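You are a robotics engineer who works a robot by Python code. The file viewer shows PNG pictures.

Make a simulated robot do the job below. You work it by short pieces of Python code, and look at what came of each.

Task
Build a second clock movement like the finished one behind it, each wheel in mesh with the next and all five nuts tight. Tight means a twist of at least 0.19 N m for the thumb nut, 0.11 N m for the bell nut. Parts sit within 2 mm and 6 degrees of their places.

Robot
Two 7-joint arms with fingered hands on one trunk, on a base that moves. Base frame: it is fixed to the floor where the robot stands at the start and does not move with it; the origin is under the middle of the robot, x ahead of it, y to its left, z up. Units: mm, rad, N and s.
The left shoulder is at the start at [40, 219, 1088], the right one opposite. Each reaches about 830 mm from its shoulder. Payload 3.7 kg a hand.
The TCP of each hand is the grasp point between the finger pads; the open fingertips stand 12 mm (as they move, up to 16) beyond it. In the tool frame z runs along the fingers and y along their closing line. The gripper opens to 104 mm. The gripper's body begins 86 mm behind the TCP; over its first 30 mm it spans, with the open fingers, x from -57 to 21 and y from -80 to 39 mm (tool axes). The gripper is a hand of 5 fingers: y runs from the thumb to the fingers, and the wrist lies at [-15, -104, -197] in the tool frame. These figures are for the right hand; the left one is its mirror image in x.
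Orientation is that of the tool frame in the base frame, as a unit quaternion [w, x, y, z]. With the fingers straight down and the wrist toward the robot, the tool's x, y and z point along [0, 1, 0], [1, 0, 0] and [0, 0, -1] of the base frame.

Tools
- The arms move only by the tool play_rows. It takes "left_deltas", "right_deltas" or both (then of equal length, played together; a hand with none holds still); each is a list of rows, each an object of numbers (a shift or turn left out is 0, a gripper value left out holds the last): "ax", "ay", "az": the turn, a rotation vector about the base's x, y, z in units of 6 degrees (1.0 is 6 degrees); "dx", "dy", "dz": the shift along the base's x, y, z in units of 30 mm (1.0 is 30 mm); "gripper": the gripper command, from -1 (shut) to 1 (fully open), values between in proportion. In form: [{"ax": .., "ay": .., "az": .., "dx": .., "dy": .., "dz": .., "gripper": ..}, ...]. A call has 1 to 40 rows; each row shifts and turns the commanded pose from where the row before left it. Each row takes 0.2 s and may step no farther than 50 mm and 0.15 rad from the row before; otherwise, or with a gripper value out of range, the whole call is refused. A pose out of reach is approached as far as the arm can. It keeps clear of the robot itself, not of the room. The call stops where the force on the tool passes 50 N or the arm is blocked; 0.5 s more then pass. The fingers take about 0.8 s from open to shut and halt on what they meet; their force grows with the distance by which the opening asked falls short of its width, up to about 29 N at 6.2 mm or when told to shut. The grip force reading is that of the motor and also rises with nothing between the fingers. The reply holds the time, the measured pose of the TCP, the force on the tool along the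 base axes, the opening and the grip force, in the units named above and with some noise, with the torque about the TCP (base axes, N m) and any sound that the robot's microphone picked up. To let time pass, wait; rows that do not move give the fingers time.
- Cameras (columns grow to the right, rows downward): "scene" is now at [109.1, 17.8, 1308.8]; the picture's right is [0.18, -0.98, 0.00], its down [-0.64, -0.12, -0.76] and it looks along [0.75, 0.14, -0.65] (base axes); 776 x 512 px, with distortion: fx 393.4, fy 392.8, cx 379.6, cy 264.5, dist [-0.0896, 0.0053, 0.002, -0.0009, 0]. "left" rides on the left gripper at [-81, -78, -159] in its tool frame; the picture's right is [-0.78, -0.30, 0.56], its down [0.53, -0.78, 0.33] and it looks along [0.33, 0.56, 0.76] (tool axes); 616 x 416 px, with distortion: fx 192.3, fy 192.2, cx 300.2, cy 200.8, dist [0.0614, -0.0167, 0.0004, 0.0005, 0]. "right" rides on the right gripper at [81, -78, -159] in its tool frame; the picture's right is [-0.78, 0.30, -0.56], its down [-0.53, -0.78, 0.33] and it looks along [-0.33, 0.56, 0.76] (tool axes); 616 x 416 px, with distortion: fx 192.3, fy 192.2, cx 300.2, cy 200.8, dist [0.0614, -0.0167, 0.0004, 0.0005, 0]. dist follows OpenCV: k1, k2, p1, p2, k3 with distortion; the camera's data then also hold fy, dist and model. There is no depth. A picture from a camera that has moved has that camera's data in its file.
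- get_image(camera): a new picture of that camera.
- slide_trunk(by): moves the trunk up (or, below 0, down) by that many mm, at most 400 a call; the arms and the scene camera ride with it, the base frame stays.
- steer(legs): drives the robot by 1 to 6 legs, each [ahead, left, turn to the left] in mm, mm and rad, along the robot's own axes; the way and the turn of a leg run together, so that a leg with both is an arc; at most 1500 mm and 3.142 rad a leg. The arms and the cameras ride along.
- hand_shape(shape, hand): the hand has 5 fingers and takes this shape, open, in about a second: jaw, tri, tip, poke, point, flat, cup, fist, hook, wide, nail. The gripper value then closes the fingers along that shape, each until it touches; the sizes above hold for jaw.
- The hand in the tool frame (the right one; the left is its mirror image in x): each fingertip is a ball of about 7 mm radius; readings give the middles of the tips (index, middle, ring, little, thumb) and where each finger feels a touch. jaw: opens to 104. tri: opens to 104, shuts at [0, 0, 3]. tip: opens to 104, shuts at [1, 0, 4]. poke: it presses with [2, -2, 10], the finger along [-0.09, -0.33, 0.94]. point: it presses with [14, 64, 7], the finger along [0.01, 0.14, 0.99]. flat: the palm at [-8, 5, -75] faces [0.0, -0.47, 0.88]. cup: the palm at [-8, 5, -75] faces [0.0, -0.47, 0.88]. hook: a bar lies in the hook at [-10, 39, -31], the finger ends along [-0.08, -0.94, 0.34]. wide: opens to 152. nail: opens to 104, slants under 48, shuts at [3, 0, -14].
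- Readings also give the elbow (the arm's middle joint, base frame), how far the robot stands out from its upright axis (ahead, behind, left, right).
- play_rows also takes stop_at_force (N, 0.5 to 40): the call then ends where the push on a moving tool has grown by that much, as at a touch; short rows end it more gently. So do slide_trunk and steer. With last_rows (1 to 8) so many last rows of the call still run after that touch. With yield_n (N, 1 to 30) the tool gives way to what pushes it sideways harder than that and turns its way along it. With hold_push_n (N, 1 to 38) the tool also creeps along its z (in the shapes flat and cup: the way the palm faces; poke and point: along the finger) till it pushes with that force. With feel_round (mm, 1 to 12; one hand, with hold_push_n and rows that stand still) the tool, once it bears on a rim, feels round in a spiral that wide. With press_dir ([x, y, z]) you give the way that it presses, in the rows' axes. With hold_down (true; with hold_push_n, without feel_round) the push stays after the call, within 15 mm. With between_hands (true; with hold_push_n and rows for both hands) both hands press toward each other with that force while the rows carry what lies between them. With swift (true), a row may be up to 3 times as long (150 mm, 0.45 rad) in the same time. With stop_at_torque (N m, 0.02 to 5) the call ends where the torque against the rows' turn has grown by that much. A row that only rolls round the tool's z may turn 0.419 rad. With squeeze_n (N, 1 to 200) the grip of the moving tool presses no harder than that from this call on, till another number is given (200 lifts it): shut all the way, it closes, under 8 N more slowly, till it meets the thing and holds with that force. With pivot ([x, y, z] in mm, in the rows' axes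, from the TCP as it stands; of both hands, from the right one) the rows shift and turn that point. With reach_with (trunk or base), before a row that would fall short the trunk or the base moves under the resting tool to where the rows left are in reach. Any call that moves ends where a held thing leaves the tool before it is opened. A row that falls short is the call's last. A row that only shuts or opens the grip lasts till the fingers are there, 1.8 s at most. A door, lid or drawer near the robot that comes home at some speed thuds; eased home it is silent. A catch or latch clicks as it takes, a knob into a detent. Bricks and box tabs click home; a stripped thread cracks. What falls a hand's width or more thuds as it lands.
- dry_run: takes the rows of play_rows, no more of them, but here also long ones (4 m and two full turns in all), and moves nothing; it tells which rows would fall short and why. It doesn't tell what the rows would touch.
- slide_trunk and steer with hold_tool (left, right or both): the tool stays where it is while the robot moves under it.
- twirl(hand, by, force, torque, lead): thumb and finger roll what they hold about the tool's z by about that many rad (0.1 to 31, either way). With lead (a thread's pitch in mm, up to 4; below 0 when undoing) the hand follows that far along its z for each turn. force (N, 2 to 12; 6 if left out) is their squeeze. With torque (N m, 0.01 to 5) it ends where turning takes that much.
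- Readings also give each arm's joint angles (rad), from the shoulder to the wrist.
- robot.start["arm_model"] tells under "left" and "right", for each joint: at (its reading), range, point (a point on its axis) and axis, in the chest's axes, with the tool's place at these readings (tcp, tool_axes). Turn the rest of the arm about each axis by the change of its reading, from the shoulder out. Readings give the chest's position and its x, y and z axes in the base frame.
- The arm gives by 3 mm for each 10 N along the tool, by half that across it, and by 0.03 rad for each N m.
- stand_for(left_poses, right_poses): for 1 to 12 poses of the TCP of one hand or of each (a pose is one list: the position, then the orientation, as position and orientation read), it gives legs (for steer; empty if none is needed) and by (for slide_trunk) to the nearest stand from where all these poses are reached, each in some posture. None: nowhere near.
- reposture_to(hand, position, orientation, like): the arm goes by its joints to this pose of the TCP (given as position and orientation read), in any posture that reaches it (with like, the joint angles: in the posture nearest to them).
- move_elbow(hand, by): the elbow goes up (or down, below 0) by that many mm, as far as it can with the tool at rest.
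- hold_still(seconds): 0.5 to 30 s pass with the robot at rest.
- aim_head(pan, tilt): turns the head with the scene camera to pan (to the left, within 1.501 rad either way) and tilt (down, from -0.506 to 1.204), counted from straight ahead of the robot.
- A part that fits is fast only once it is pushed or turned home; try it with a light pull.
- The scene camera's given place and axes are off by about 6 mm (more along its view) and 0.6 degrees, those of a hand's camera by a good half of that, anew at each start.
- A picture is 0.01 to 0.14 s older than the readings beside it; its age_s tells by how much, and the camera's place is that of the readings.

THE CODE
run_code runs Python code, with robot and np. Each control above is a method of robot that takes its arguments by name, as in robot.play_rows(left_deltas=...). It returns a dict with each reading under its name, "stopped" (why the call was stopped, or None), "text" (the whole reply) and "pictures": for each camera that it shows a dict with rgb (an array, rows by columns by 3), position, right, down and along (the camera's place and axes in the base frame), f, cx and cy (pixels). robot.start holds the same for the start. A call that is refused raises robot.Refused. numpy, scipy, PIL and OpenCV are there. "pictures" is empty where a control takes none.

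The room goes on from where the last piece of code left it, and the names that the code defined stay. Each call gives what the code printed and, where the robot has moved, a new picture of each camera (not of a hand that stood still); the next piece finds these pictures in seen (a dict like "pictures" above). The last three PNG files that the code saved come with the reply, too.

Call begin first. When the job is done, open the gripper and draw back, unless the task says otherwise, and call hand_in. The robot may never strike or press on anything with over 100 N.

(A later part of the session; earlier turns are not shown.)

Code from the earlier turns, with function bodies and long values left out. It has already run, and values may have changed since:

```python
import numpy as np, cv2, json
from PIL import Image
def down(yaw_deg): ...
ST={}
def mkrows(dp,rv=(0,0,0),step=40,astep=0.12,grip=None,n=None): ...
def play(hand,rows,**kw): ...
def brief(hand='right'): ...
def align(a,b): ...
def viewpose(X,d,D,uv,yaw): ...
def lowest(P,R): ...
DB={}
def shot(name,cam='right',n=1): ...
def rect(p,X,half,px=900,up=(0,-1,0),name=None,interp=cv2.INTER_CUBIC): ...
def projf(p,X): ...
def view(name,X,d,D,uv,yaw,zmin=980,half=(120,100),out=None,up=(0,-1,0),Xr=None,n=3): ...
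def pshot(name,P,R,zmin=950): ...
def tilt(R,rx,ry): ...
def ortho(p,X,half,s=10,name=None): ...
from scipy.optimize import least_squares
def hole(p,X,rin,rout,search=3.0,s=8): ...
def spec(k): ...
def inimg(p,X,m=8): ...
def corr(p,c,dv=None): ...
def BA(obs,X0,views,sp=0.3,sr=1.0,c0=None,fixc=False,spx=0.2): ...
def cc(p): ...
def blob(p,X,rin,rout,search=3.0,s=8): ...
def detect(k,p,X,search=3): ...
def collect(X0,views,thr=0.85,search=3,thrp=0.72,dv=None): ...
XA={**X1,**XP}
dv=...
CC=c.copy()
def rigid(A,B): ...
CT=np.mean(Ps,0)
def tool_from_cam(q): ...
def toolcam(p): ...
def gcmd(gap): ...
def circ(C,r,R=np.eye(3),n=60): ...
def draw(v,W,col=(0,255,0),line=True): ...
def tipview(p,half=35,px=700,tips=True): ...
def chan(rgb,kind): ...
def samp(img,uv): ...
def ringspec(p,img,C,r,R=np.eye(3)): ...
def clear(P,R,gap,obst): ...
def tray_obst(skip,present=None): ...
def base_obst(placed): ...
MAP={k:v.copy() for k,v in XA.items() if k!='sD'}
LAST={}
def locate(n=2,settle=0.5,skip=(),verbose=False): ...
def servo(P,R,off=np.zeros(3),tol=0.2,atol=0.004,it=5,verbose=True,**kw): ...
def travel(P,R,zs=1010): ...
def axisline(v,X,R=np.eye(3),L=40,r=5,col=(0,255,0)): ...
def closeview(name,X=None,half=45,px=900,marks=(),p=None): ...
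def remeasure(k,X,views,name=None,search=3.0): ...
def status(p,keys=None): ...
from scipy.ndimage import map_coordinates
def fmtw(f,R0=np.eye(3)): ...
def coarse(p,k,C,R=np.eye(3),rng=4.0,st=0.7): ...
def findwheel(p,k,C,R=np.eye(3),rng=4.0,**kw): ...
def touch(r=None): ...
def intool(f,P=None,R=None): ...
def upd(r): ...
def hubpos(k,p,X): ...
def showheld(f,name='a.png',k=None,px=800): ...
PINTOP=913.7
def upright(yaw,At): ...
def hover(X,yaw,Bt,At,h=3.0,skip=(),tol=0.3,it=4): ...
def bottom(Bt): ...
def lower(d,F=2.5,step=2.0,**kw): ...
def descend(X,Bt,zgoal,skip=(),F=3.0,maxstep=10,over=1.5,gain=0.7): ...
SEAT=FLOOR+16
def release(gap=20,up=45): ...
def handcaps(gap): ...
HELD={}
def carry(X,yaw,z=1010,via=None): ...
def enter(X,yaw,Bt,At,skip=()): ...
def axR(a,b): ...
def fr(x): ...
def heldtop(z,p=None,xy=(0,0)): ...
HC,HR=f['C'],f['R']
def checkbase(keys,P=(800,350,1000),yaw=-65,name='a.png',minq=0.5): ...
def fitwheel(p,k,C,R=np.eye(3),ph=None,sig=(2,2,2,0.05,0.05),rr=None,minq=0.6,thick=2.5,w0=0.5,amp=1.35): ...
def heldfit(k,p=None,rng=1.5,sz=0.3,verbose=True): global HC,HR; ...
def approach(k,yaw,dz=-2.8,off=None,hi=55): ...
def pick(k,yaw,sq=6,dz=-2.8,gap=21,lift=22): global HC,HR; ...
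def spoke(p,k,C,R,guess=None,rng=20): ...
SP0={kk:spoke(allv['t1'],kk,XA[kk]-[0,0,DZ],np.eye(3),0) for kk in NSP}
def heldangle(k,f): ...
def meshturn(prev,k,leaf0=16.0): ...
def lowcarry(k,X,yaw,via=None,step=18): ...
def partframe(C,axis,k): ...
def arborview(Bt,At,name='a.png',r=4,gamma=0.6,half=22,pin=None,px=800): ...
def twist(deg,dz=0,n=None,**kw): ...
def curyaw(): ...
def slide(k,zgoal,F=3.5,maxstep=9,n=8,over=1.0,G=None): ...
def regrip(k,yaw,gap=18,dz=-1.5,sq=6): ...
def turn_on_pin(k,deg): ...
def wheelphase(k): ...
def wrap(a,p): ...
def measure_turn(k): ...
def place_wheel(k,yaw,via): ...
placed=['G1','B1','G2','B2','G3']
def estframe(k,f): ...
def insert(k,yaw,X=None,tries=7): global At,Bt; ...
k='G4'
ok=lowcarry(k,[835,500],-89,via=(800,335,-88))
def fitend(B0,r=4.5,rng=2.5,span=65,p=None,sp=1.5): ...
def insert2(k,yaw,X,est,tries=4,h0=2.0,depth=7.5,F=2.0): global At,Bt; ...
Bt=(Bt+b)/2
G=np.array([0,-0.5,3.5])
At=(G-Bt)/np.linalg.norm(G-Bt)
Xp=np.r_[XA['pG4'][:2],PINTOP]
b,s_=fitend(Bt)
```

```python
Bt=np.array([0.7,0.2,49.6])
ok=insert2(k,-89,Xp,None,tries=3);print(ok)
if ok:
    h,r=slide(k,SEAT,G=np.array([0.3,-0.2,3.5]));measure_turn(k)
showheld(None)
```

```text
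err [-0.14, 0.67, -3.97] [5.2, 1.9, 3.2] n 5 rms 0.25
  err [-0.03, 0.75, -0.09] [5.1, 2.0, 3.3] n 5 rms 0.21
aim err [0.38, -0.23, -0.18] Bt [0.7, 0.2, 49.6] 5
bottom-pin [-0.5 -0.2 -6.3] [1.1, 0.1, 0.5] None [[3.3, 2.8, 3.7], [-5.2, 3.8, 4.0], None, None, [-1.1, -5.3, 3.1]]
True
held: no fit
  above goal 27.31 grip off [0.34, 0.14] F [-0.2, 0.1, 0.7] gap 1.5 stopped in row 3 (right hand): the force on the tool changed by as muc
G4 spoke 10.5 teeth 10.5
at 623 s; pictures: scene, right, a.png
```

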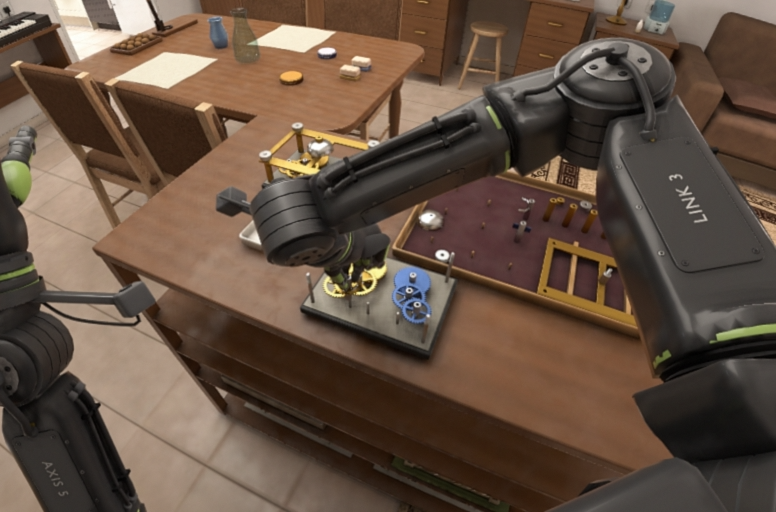

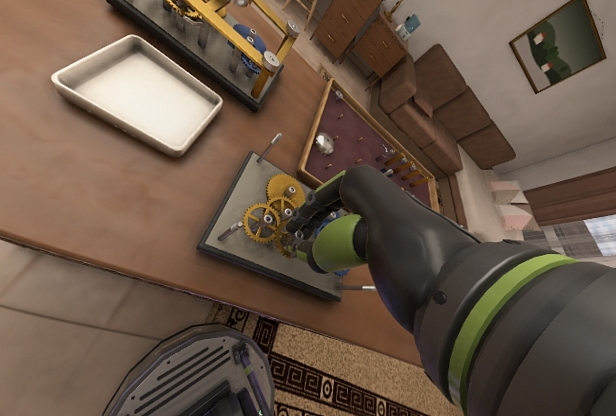

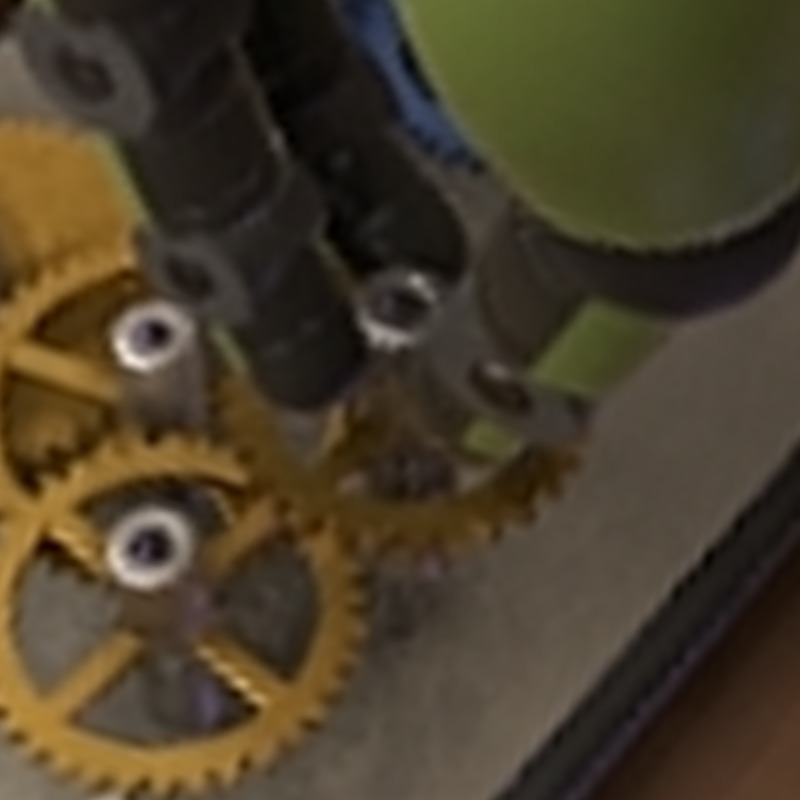

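```python
locate(n=6,verbose=True);print(brief(),touch())
v=arborview(Bt,At,r=4.5,half=32,px=1000,gamma=0.7,pin=Xp,name=None)
draw(v,circ(LAST['R'].T@(np.r_[Xp[:2],SEAT]-LAST['P']),2.3),(255,0,0));Image.fromarray(v['rgb']).save('a.png')
s=shot('tmp',cam='scene',n=5);rect(s,[847,489,925],50,900,up=(0,0,1),name='b.png')
```

```text
loc [847.3 488.8 956.5] read [847.  488.6 957.2] cam [847.3 488.2 957. ] n 3 rms 0.34
t=623.3 right p=[847.  488.6 957.2] yaw=-89.3 z=(-0.004,-0.002,-1.000) F=[-0.3, 0.6, 1.0] T=[-0.03, -0.01, 0.01] gap=1.5 gf=3.9 stop=None [[3.7, 4.7, 3.9], [-5.0, 3.4, 3.7], None, None, [-0.9, -5.0, 3.7]]
at 623 s; pictures: scene, a.png, b.png
```

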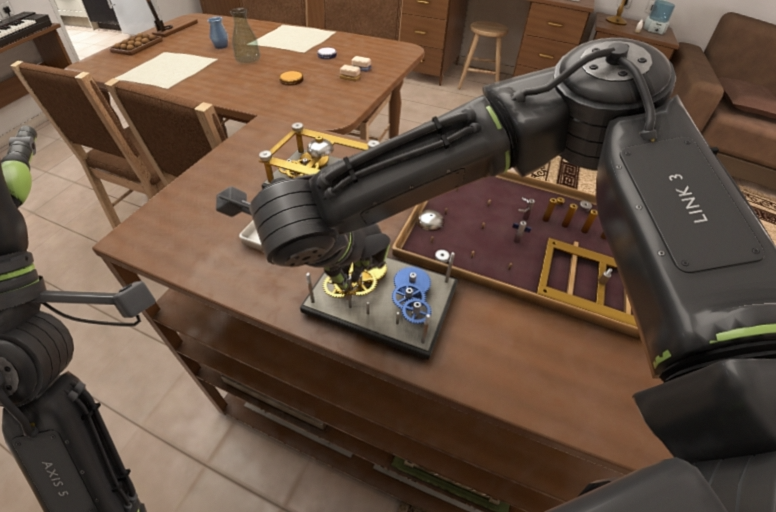

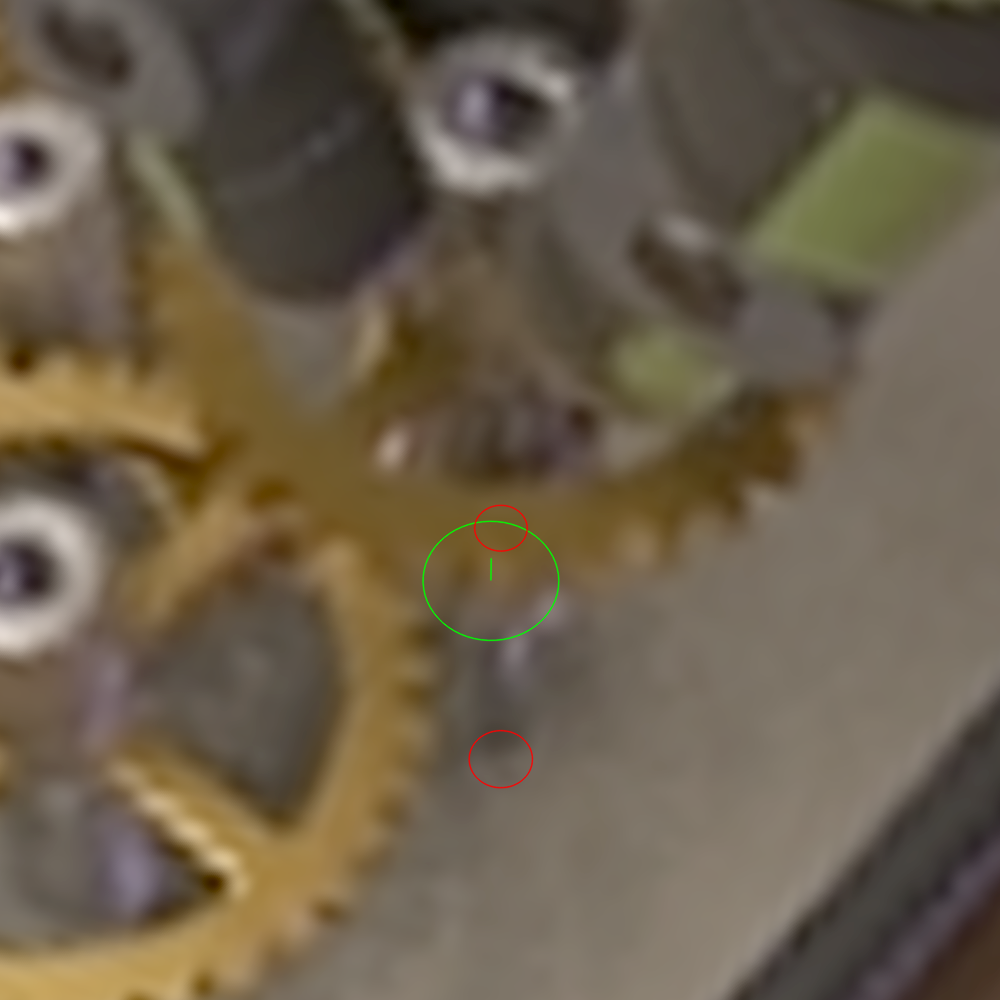

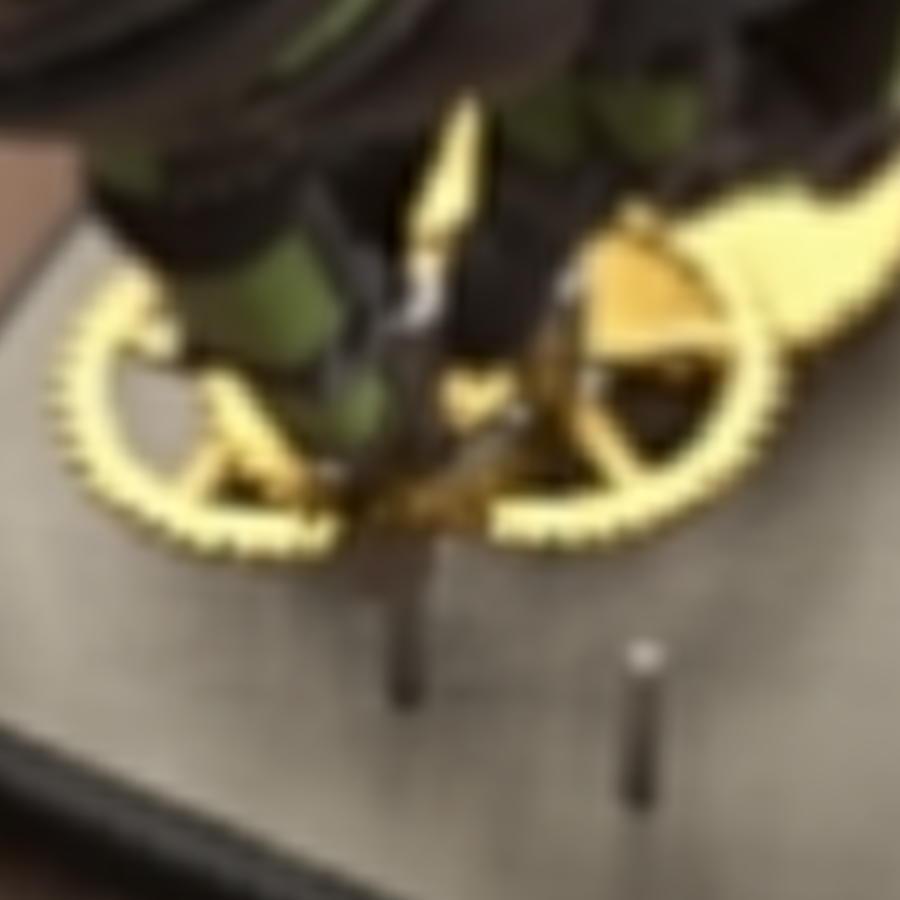

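```python
def wiggle_down(d,F=4.0,amp=2.5,n=4):
    rows=[]
    for i in range(n):
        rows+=mkrows([0,0,-d/n],[0,0,np.radians(amp*(1 if i%4 in(0,3) else -1))],n=1)
    r=play('right',rows,stop_at_force=F);locate();print('wiggle: above seat %.2f'%(bottom(Bt)[2]-SEAT),ST['right_ft_force'],r['stopped'],touch());return r
r=wiggle_down(6)
if not r['stopped']:
    h,r=slide(k,SEAT,G=np.array([0.3,-0.2,3.5]),F=4);measure_turn(k)
showheld(None)
```

```text
wiggle: above seat 27.08 [0.0, -0.5, 0.1] stopped in row 3 (right hand): the force on the tool changed by as much as was asked; the commanded pose now lies on the row's line, as far along as the tool got [[3.4, 4.7, 3.8], [-5.1, 3.9, 4.7], None, None, [-1.3, -5.6, 3.2]]
at 625 s; pictures: scene, a.png
```

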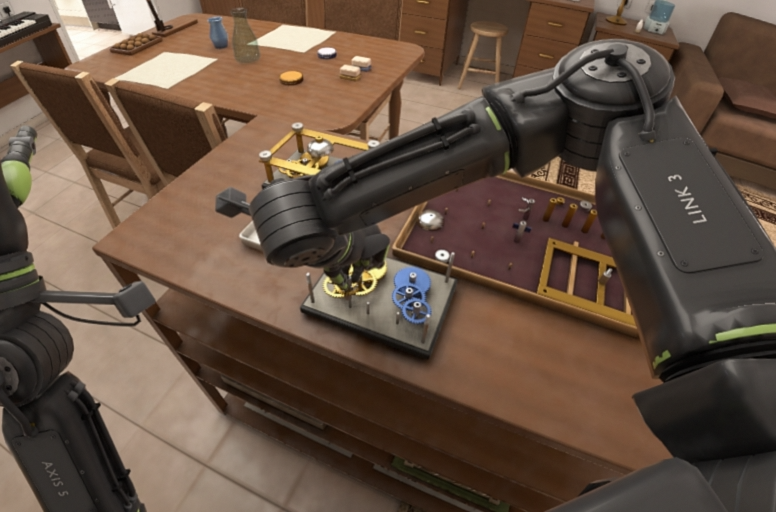

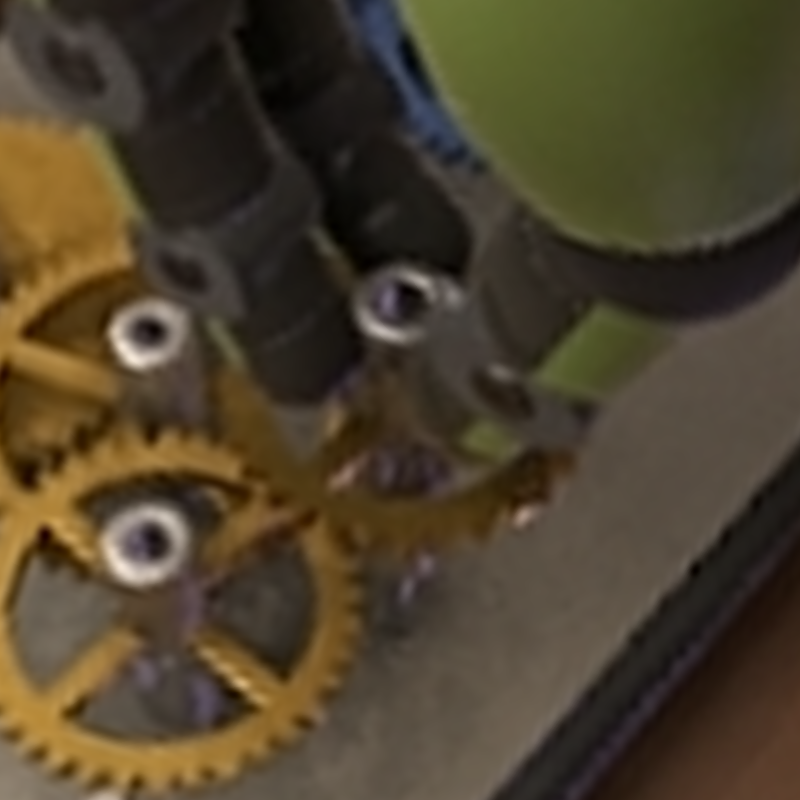

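```python
def circle_rows(r,n=10):
    pts=[np.zeros(2)]+[r*np.array([np.cos(a),np.sin(a)]) for a in np.linspace(0,2*np.pi,n,endpoint=False)]+[np.zeros(2)]
    return [mkrows([*(b-a),0],n=1)[0] for a,b in zip(pts[:-1],pts[1:])]
r=play('right',circle_rows(0.9),hold_push_n=2.5);print(r['text'].split('\n')[-1]);print([l for l in r['text'].split('\n') if 'push' in l or 'crept' in l])
locate(n=4);print('above seat %.2f'%(bottom(Bt)[2]-SEAT),brief(),touch(),(LAST['P']-Xp)[:2])
showheld(None)
```

```text
stops so far: 1
[]
above seat 27.35 t=628.2 right p=[848.7 489.4 956.1] yaw=-89.2 z=(-0.006,-0.002,-1.000) F=[-0.1, -0.5, 2.0] T=[0.02, 0.02, 0.02] gap=3.5 gf=6.0 stop=None [[2.9, 4.6, 2.7], [-4.1, 4.6, 4.2], None, None, [-0.7, -5.3, 2.7]] [0.3 0.4]
at 628 s; pictures: scene, a.png
```

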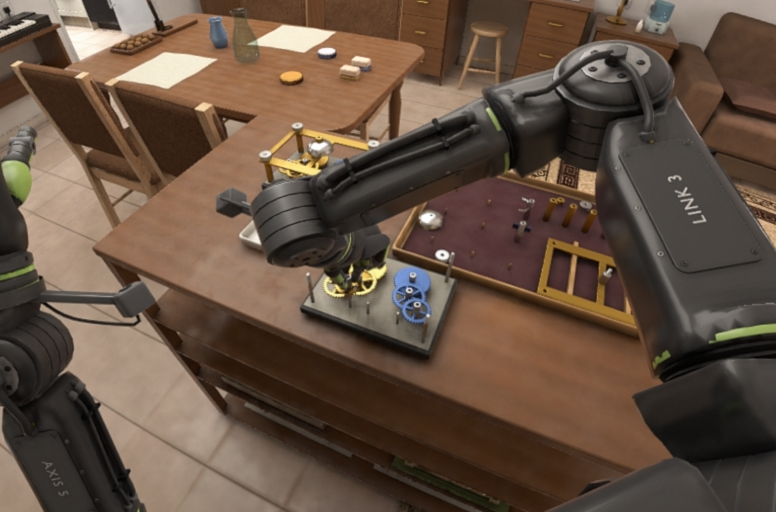

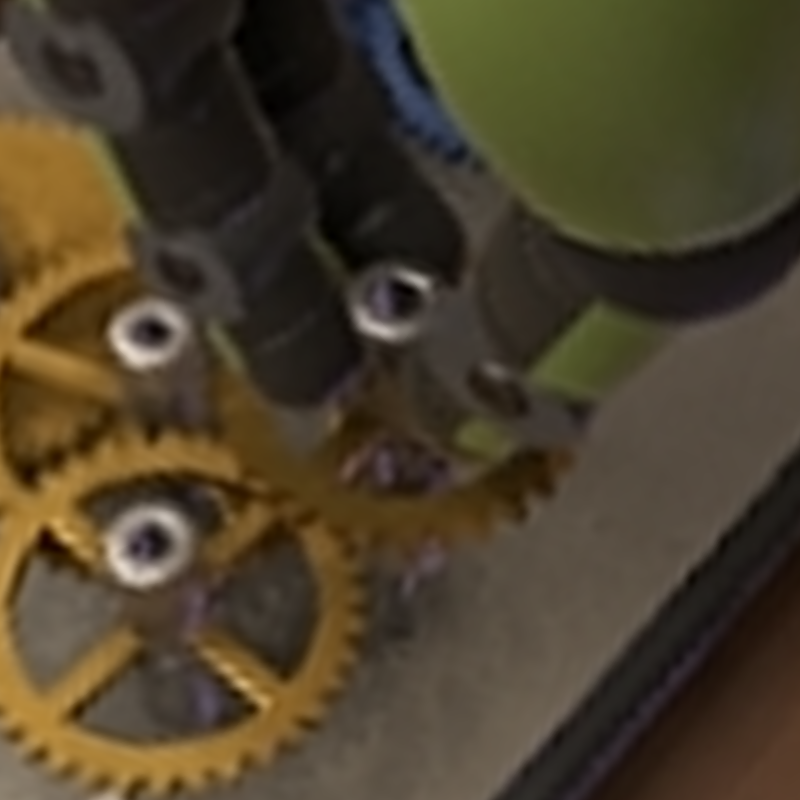

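```python
r=play('right',mkrows([0,0,16],step=2),stop_at_force=4);print(brief())
r=play('right',mkrows([-14,8,0],step=3));locate(n=6,verbose=True)
b,s_=fitend(Bt,rng=3.5);print(b,s_,touch());f=heldfit(k)
v=arborview(b,At,r=4.5,half=32,px=1000,gamma=0.8)
s=shot('tmp',cam='scene',n=5);rect(s,LAST['P']-[0,0,35],50,900,up=(0,0,1),name='b.png')
```

```text
t=630.1 right p=[849.1 490.7 973.1] yaw=-89.2 z=(-0.006,-0.002,-1.000) F=[0.2, 0.6, -0.2] T=[-0.01, -0.02, 0.0] gap=1.0 gf=4.4 stop=None
loc [833.3 498.3 972.6] read [833.7 497.7 972.3] cam [832.9 498.4 972.7] n 4 rms 0.12
[-0.4  0.3 49.6] 21.287365514140827 [[4.1, 4.2, 3.8], [-4.8, 4.2, 4.5], None, None, [-0.4, -4.7, 3.1]]
held: no fit
at 632 s; pictures: scene, right, a.png, b.png
```

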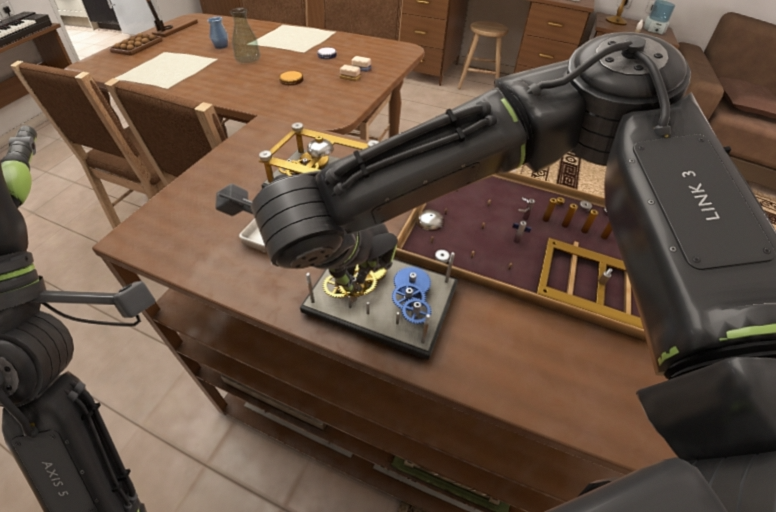

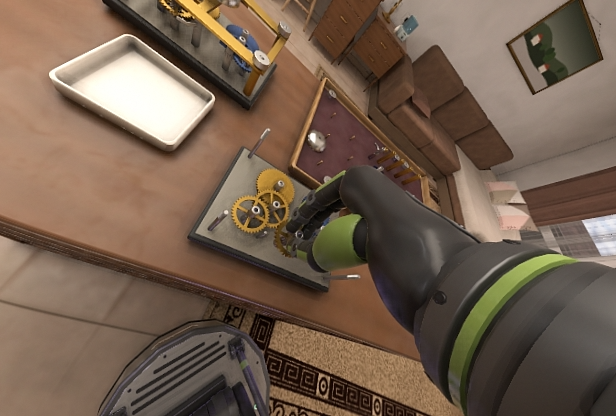

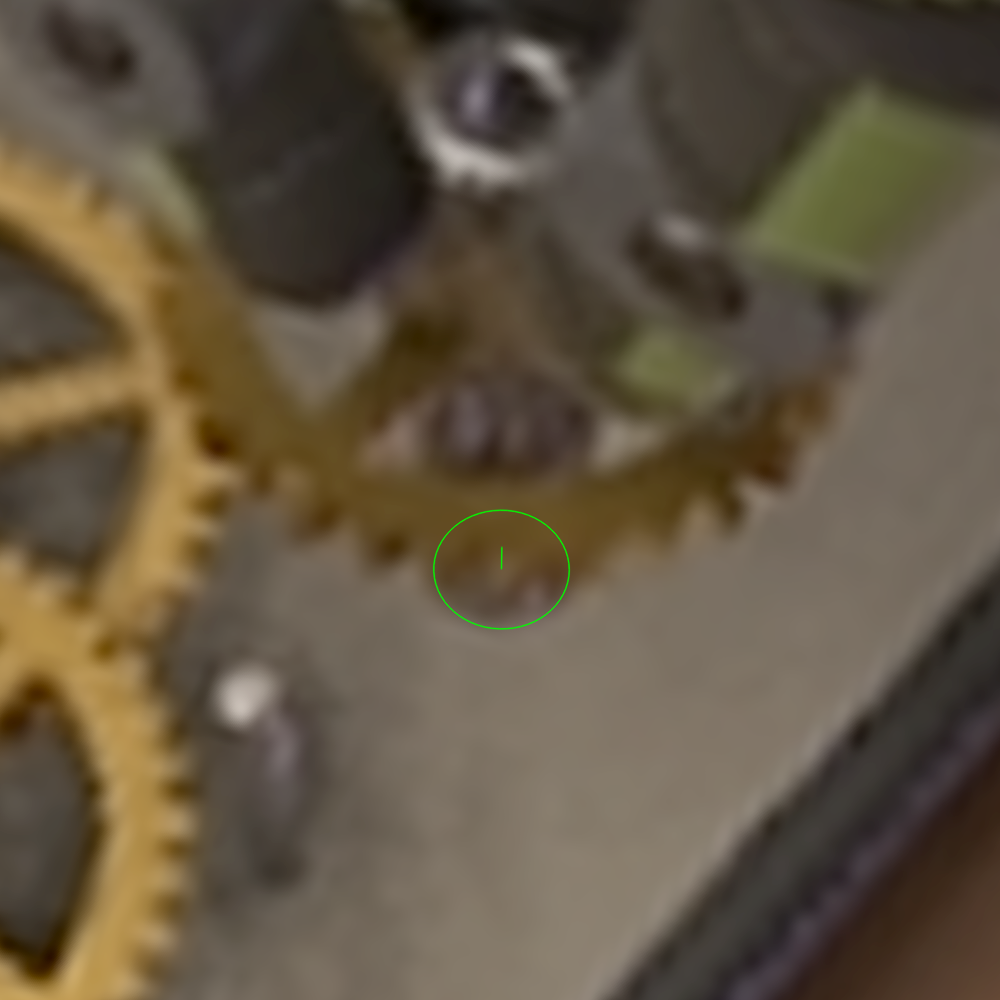

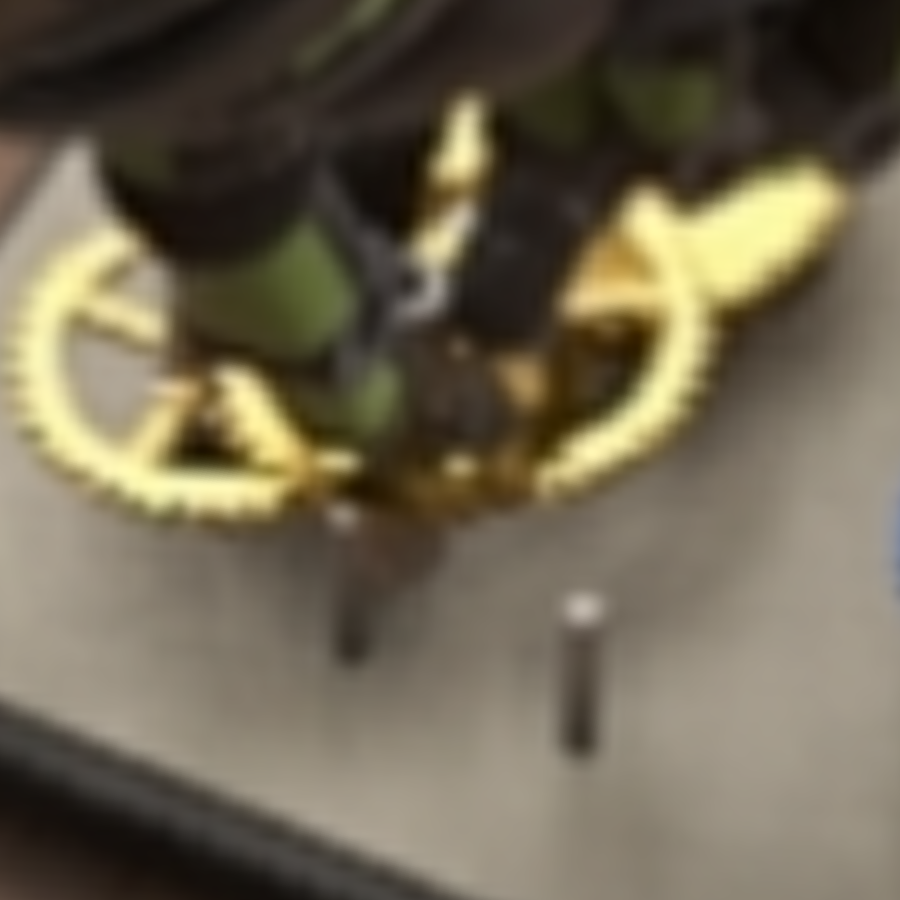

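```python
play('right',mkrows([0,0,0],grip=-1),squeeze_n=9);locate(n=5,settle=1.0)
b,s_=fitend(b,rng=2);W,sc_=heldtop(-3.6);print(b,s_,W,sc_,brief(),touch())
Bt=b.copy();G=np.r_[W[:2]+[0.3,-0.3],3.5] if sc_>0.7 else np.array([0.3,-0.2,3.5]);At=(G-Bt)/np.linalg.norm(G-Bt);print(G,At.round(3).tolist())
hover(Xp,-89,Bt,At,h=2.5,tol=0.35,it=3)
e=Xp+[0,0,2]-bottom(Bt)
r=play('right',mkrows([.5*e[0],.5*e[1],e[2]-16],step=2.0),stop_at_force=6);locate(n=3)
print('above seat %.2f'%(bottom(Bt)[2]-SEAT),brief(),touch(),(bottom(Bt)-Xp)[:2])
showheld(None)
```

```text
[ 0.6 -1.  49.6] 15.551807148882743 [ 0.   0.5 -3.6] 0.6804099678993225 t=633.6 right p=[833.7 497.8 972.3] yaw=-89.2 z=(-0.006,-0.002,-1.000) F=[-0.7, 0.5, -0.6] T=[0.0, 0.03, 0.0] gap=3.1 gf=6.3 stop=None [[4.6, 5.0, 4.7], [-5.5, 3.8, 3.9], None, None, [-1.1, -4.2, 3.3]]
[ 0.3 -0.2  3.5] [-0.007, 0.016, -1.0]
  err [0.12, -0.52, -4.19] [7.9, 0.2, 1.9] n 4 rms 0.23
  err [0.6, 1.05, 0.53] [9.4, 1.5, 1.8] n 4 rms 0.17
  err [-0.66, -0.67, -1.04] [-2.8, 2.4, 2.1] n 3 rms 0.22
  err [-0.26, -0.01, 1.69] [-4.3, 1.7, 2.3] n 5 rms 0.16
above seat 27.03 t=641.0 right p=[849.4 488.6 957.4] yaw=-89.2 z=(-0.006,-0.012,-1.000) F=[-0.1, 0.9, 0.2] T=[0.0, 0.03, -0.01] gap=3.6 gf=7.4 stop=None [[3.6, 3.5, 3.4], [-5.0, 3.8, 2.9], None, None, [-0.5, -4.9, 2.9]] [ 0.7 -0.4]
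at 641 s; pictures: scene, right, a.png
```

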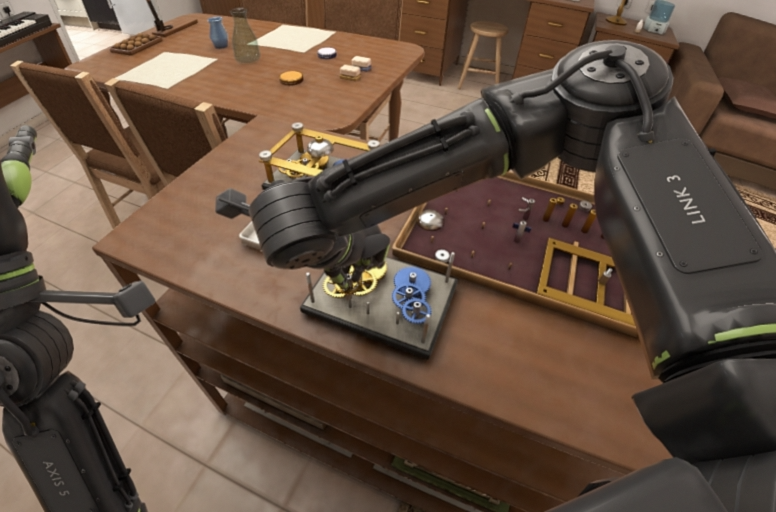

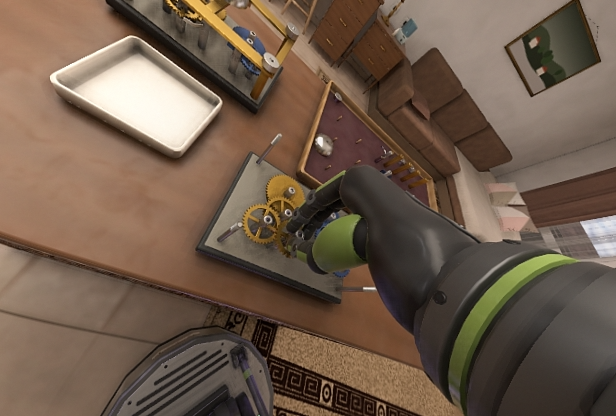

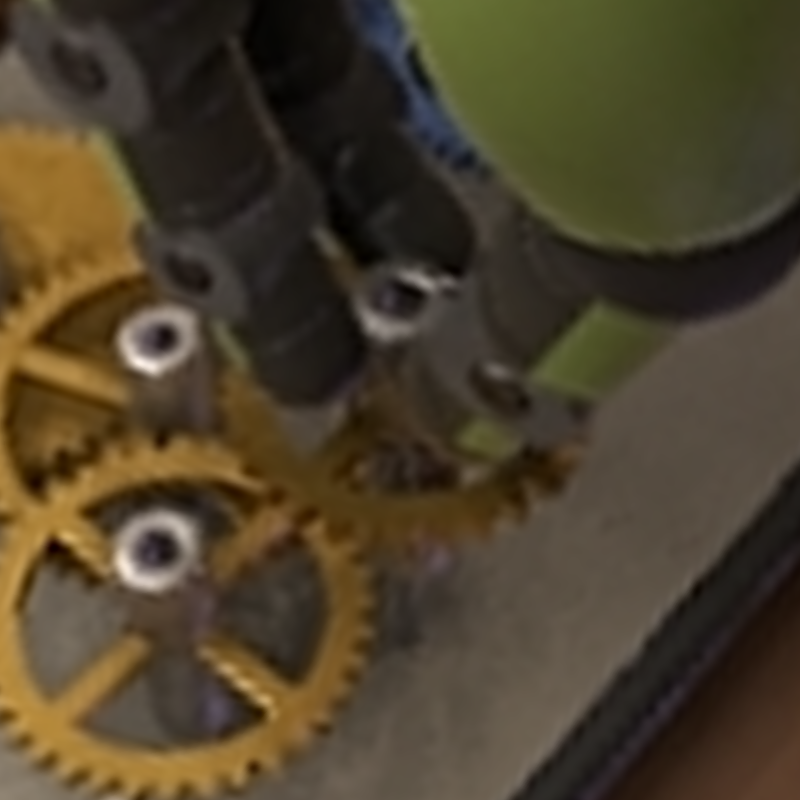

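```python
s_l=DB['tmp'];Pl=np.array([833.3,498.4,972.6])
def headcal(s,keys,search=9):
    # shift the head camera so that known pin tops / rings match
    q=dict(s);ob=[]
    X=np.r_[XA['pANC'][:2],PINTOP];uv,sc_,W=blob(q,X,1.9,3.6,search=search);q['position']=s['position']+(X-W)
    for kk in keys:
        X=MAP[kk] if kk in MAP else XA[kk]
        uv,sc_,W=(blob(q,X,1.9,3.6,3) if kk[0]=='p' else detect(kk,q,X,3))
        if sc_>0.7: ob.append((X,uv,kk))
    Xs=np.array([o[0] for o in ob]);Us=np.array([o[1] for o in ob])
    r=least_squares(lambda d:np.r_[((projf(corr(s,np.zeros(6),d),Xs)-Us)/0.25).ravel(),d/np.r_[6,6,6,10,10,10]],np.zeros(6),loss='soft_l1')
    q=corr(s,np.zeros(6),r.x);print('head',r.x,[o[2] for o in ob],np.linalg.norm(projf(q,Xs)-Us,axis=1).round(2).tolist());return q
hk=['pANC','pFLY','a_B2','a_B3','N2','BELL','sA','sB','H3','H1','H4','H2','f_N3','f_NB']
q=headcal(s_l,hk)
v=rect(q,Pl-[0,0,40],35,900,up=(0,0,1));v['rgb']=(255*(v['rgb']/255.)**0.7).astype(np.uint8)
Bw=Pl+down(-89.2)@np.array([-0.4,0.3,49.6])-[0.3,0.1,0]
draw(v,circ(Bw,4.5));draw(v,circ(Xp,1.7),(255,0,0));draw(v,circ(np.r_[Xp[:2],SEAT],2.3),(255,0,0));draw(v,circ(Pl+[0,0,3.5],5));draw(v,circ(Pl-[0,0,11],20))
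im1=v['rgb']
s2=shot('tmp2',cam='scene',n=8);q2=headcal(s2,hk)
v=rect(q2,LAST['P']-[0,0,40],35,900,up=(0,0,1));v['rgb']=(255*(v['rgb']/255.)**0.7).astype(np.uint8)
draw(v,circ(bottom(Bt),4.5));draw(v,circ(Xp,1.7),(255,0,0));draw(v,circ(np.r_[Xp[:2],SEAT],2.3),(255,0,0));draw(v,circ(LAST['P']+[0,0,3.5],5));draw(v,circ(LAST['P']-[0,0,11],20))
Image.fromarray(np.hstack([im1,v['rgb']])).save('a.png')
```

```text
head [-3.5 -0.3  7.3 -3.5 -0.7 -3.8] ['pANC', 'pFLY', 'a_B2', 'a_B3', 'sB'] [0.15, 0.43, 0.11, 0.31, 0.14]
head [-3.6 -0.5  6.8 -3.6 -0.3 -3.1] ['pANC', 'pFLY', 'a_B2', 'a_B3', 'sB'] [0.18, 0.4, 0.1, 0.27, 0.1]
at 641 s; pictures: a.png
```

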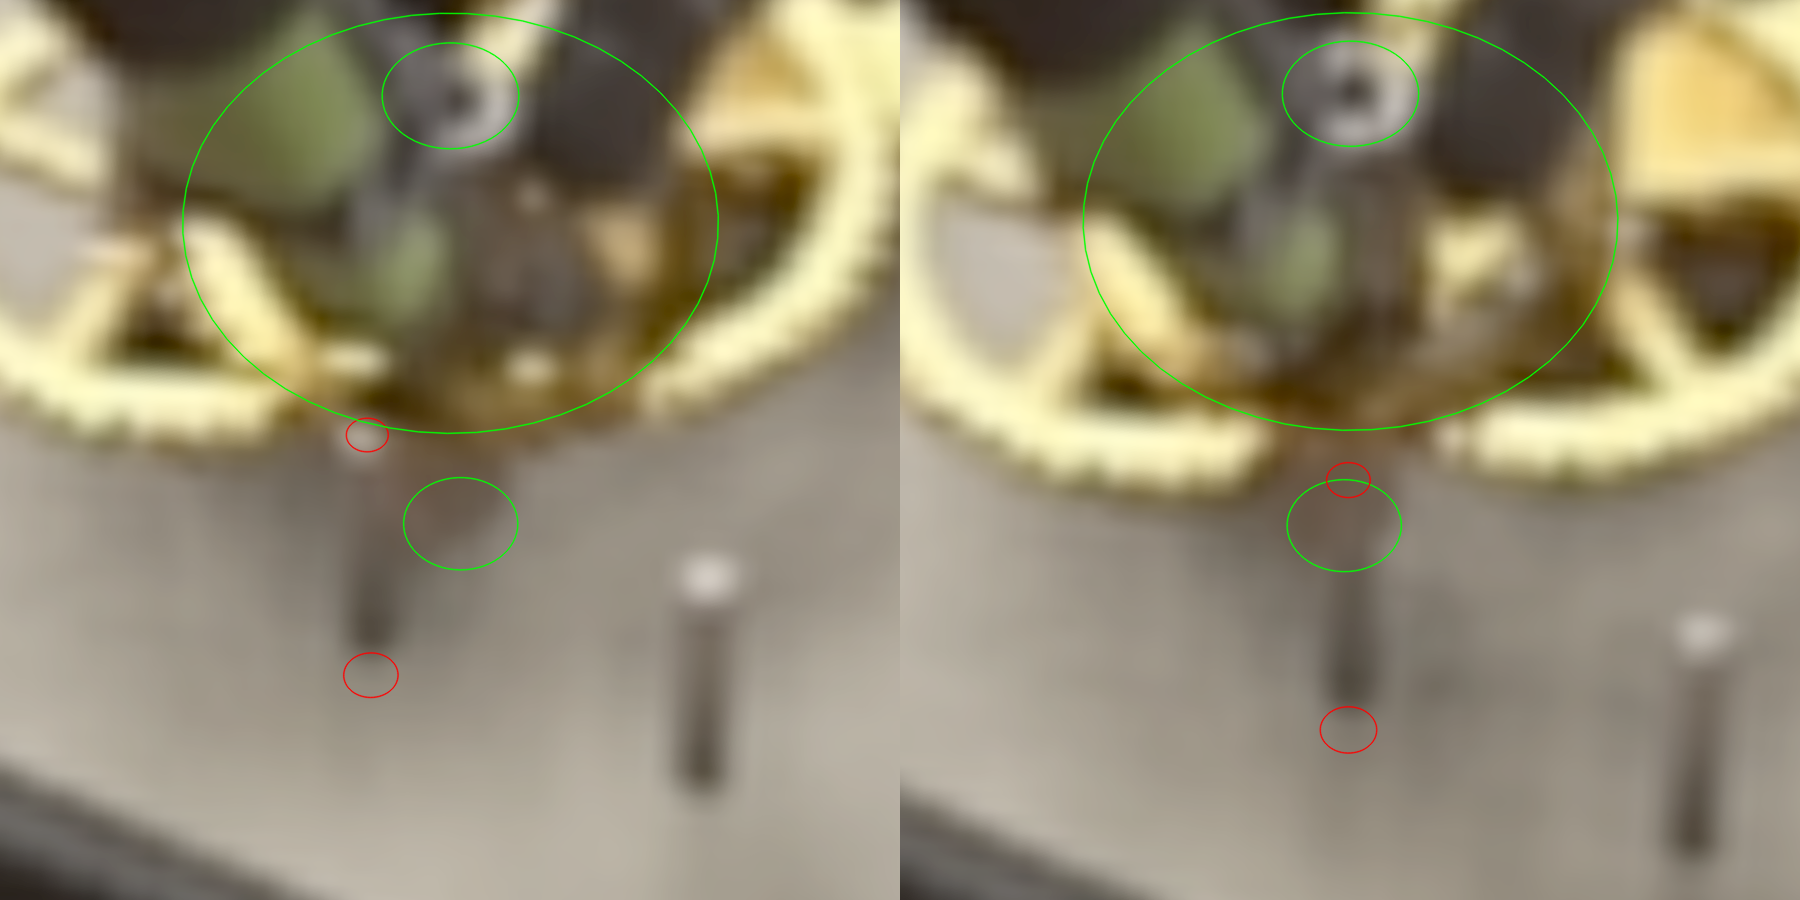

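```python
play('right',mkrows([0,0,8],step=2))
ims=[]
for kk,vv in [('pG3','b6'),('pG4','b6'),('pG1','b6'),('pG2','b5'),('pG1','b3'),('pG3','b3')]:
    p=corr(DB[vv],CC,dv[vv]);v=rect(p,np.r_[XA[kk][:2],897],22,500,up=(0,0,1))
    draw(v,circ(np.r_[XA[kk][:2],913.7],1.7));draw(v,circ(np.r_[XA[kk][:2],885.5],2.3),(255,0,0));ims.append(v['rgb'])
Image.fromarray(np.vstack([np.hstack(ims[:3]),np.hstack(ims[3:])])).save('a.png')
ims=[]
for kk,vv in [('ANC','c4'),('ANC','c5'),('FLY','c5'),('P1','c4'),('P2','c5'),('G4','c5')]:
    p=corr(DB[vv],CC,dv[vv]);v=rect(p,np.r_[XA[kk][:2],893],30,500,up=(0,0,1));v['rgb']=(255*(v['rgb']/255.)**0.6).astype(np.uint8)
    draw(v,circ(XA[kk],5));draw(v,circ(np.r_[XA[kk][:2],869.5],7 if kk[0]=='P' else 4.5),(255,0,0));ims.append(v['rgb'])
Image.fromarray(np.vstack([np.hstack(ims[:3]),np.hstack(ims[3:])])).save('b.png')
```

```text
at 642 s; pictures: scene, right, a.png, b.png
```

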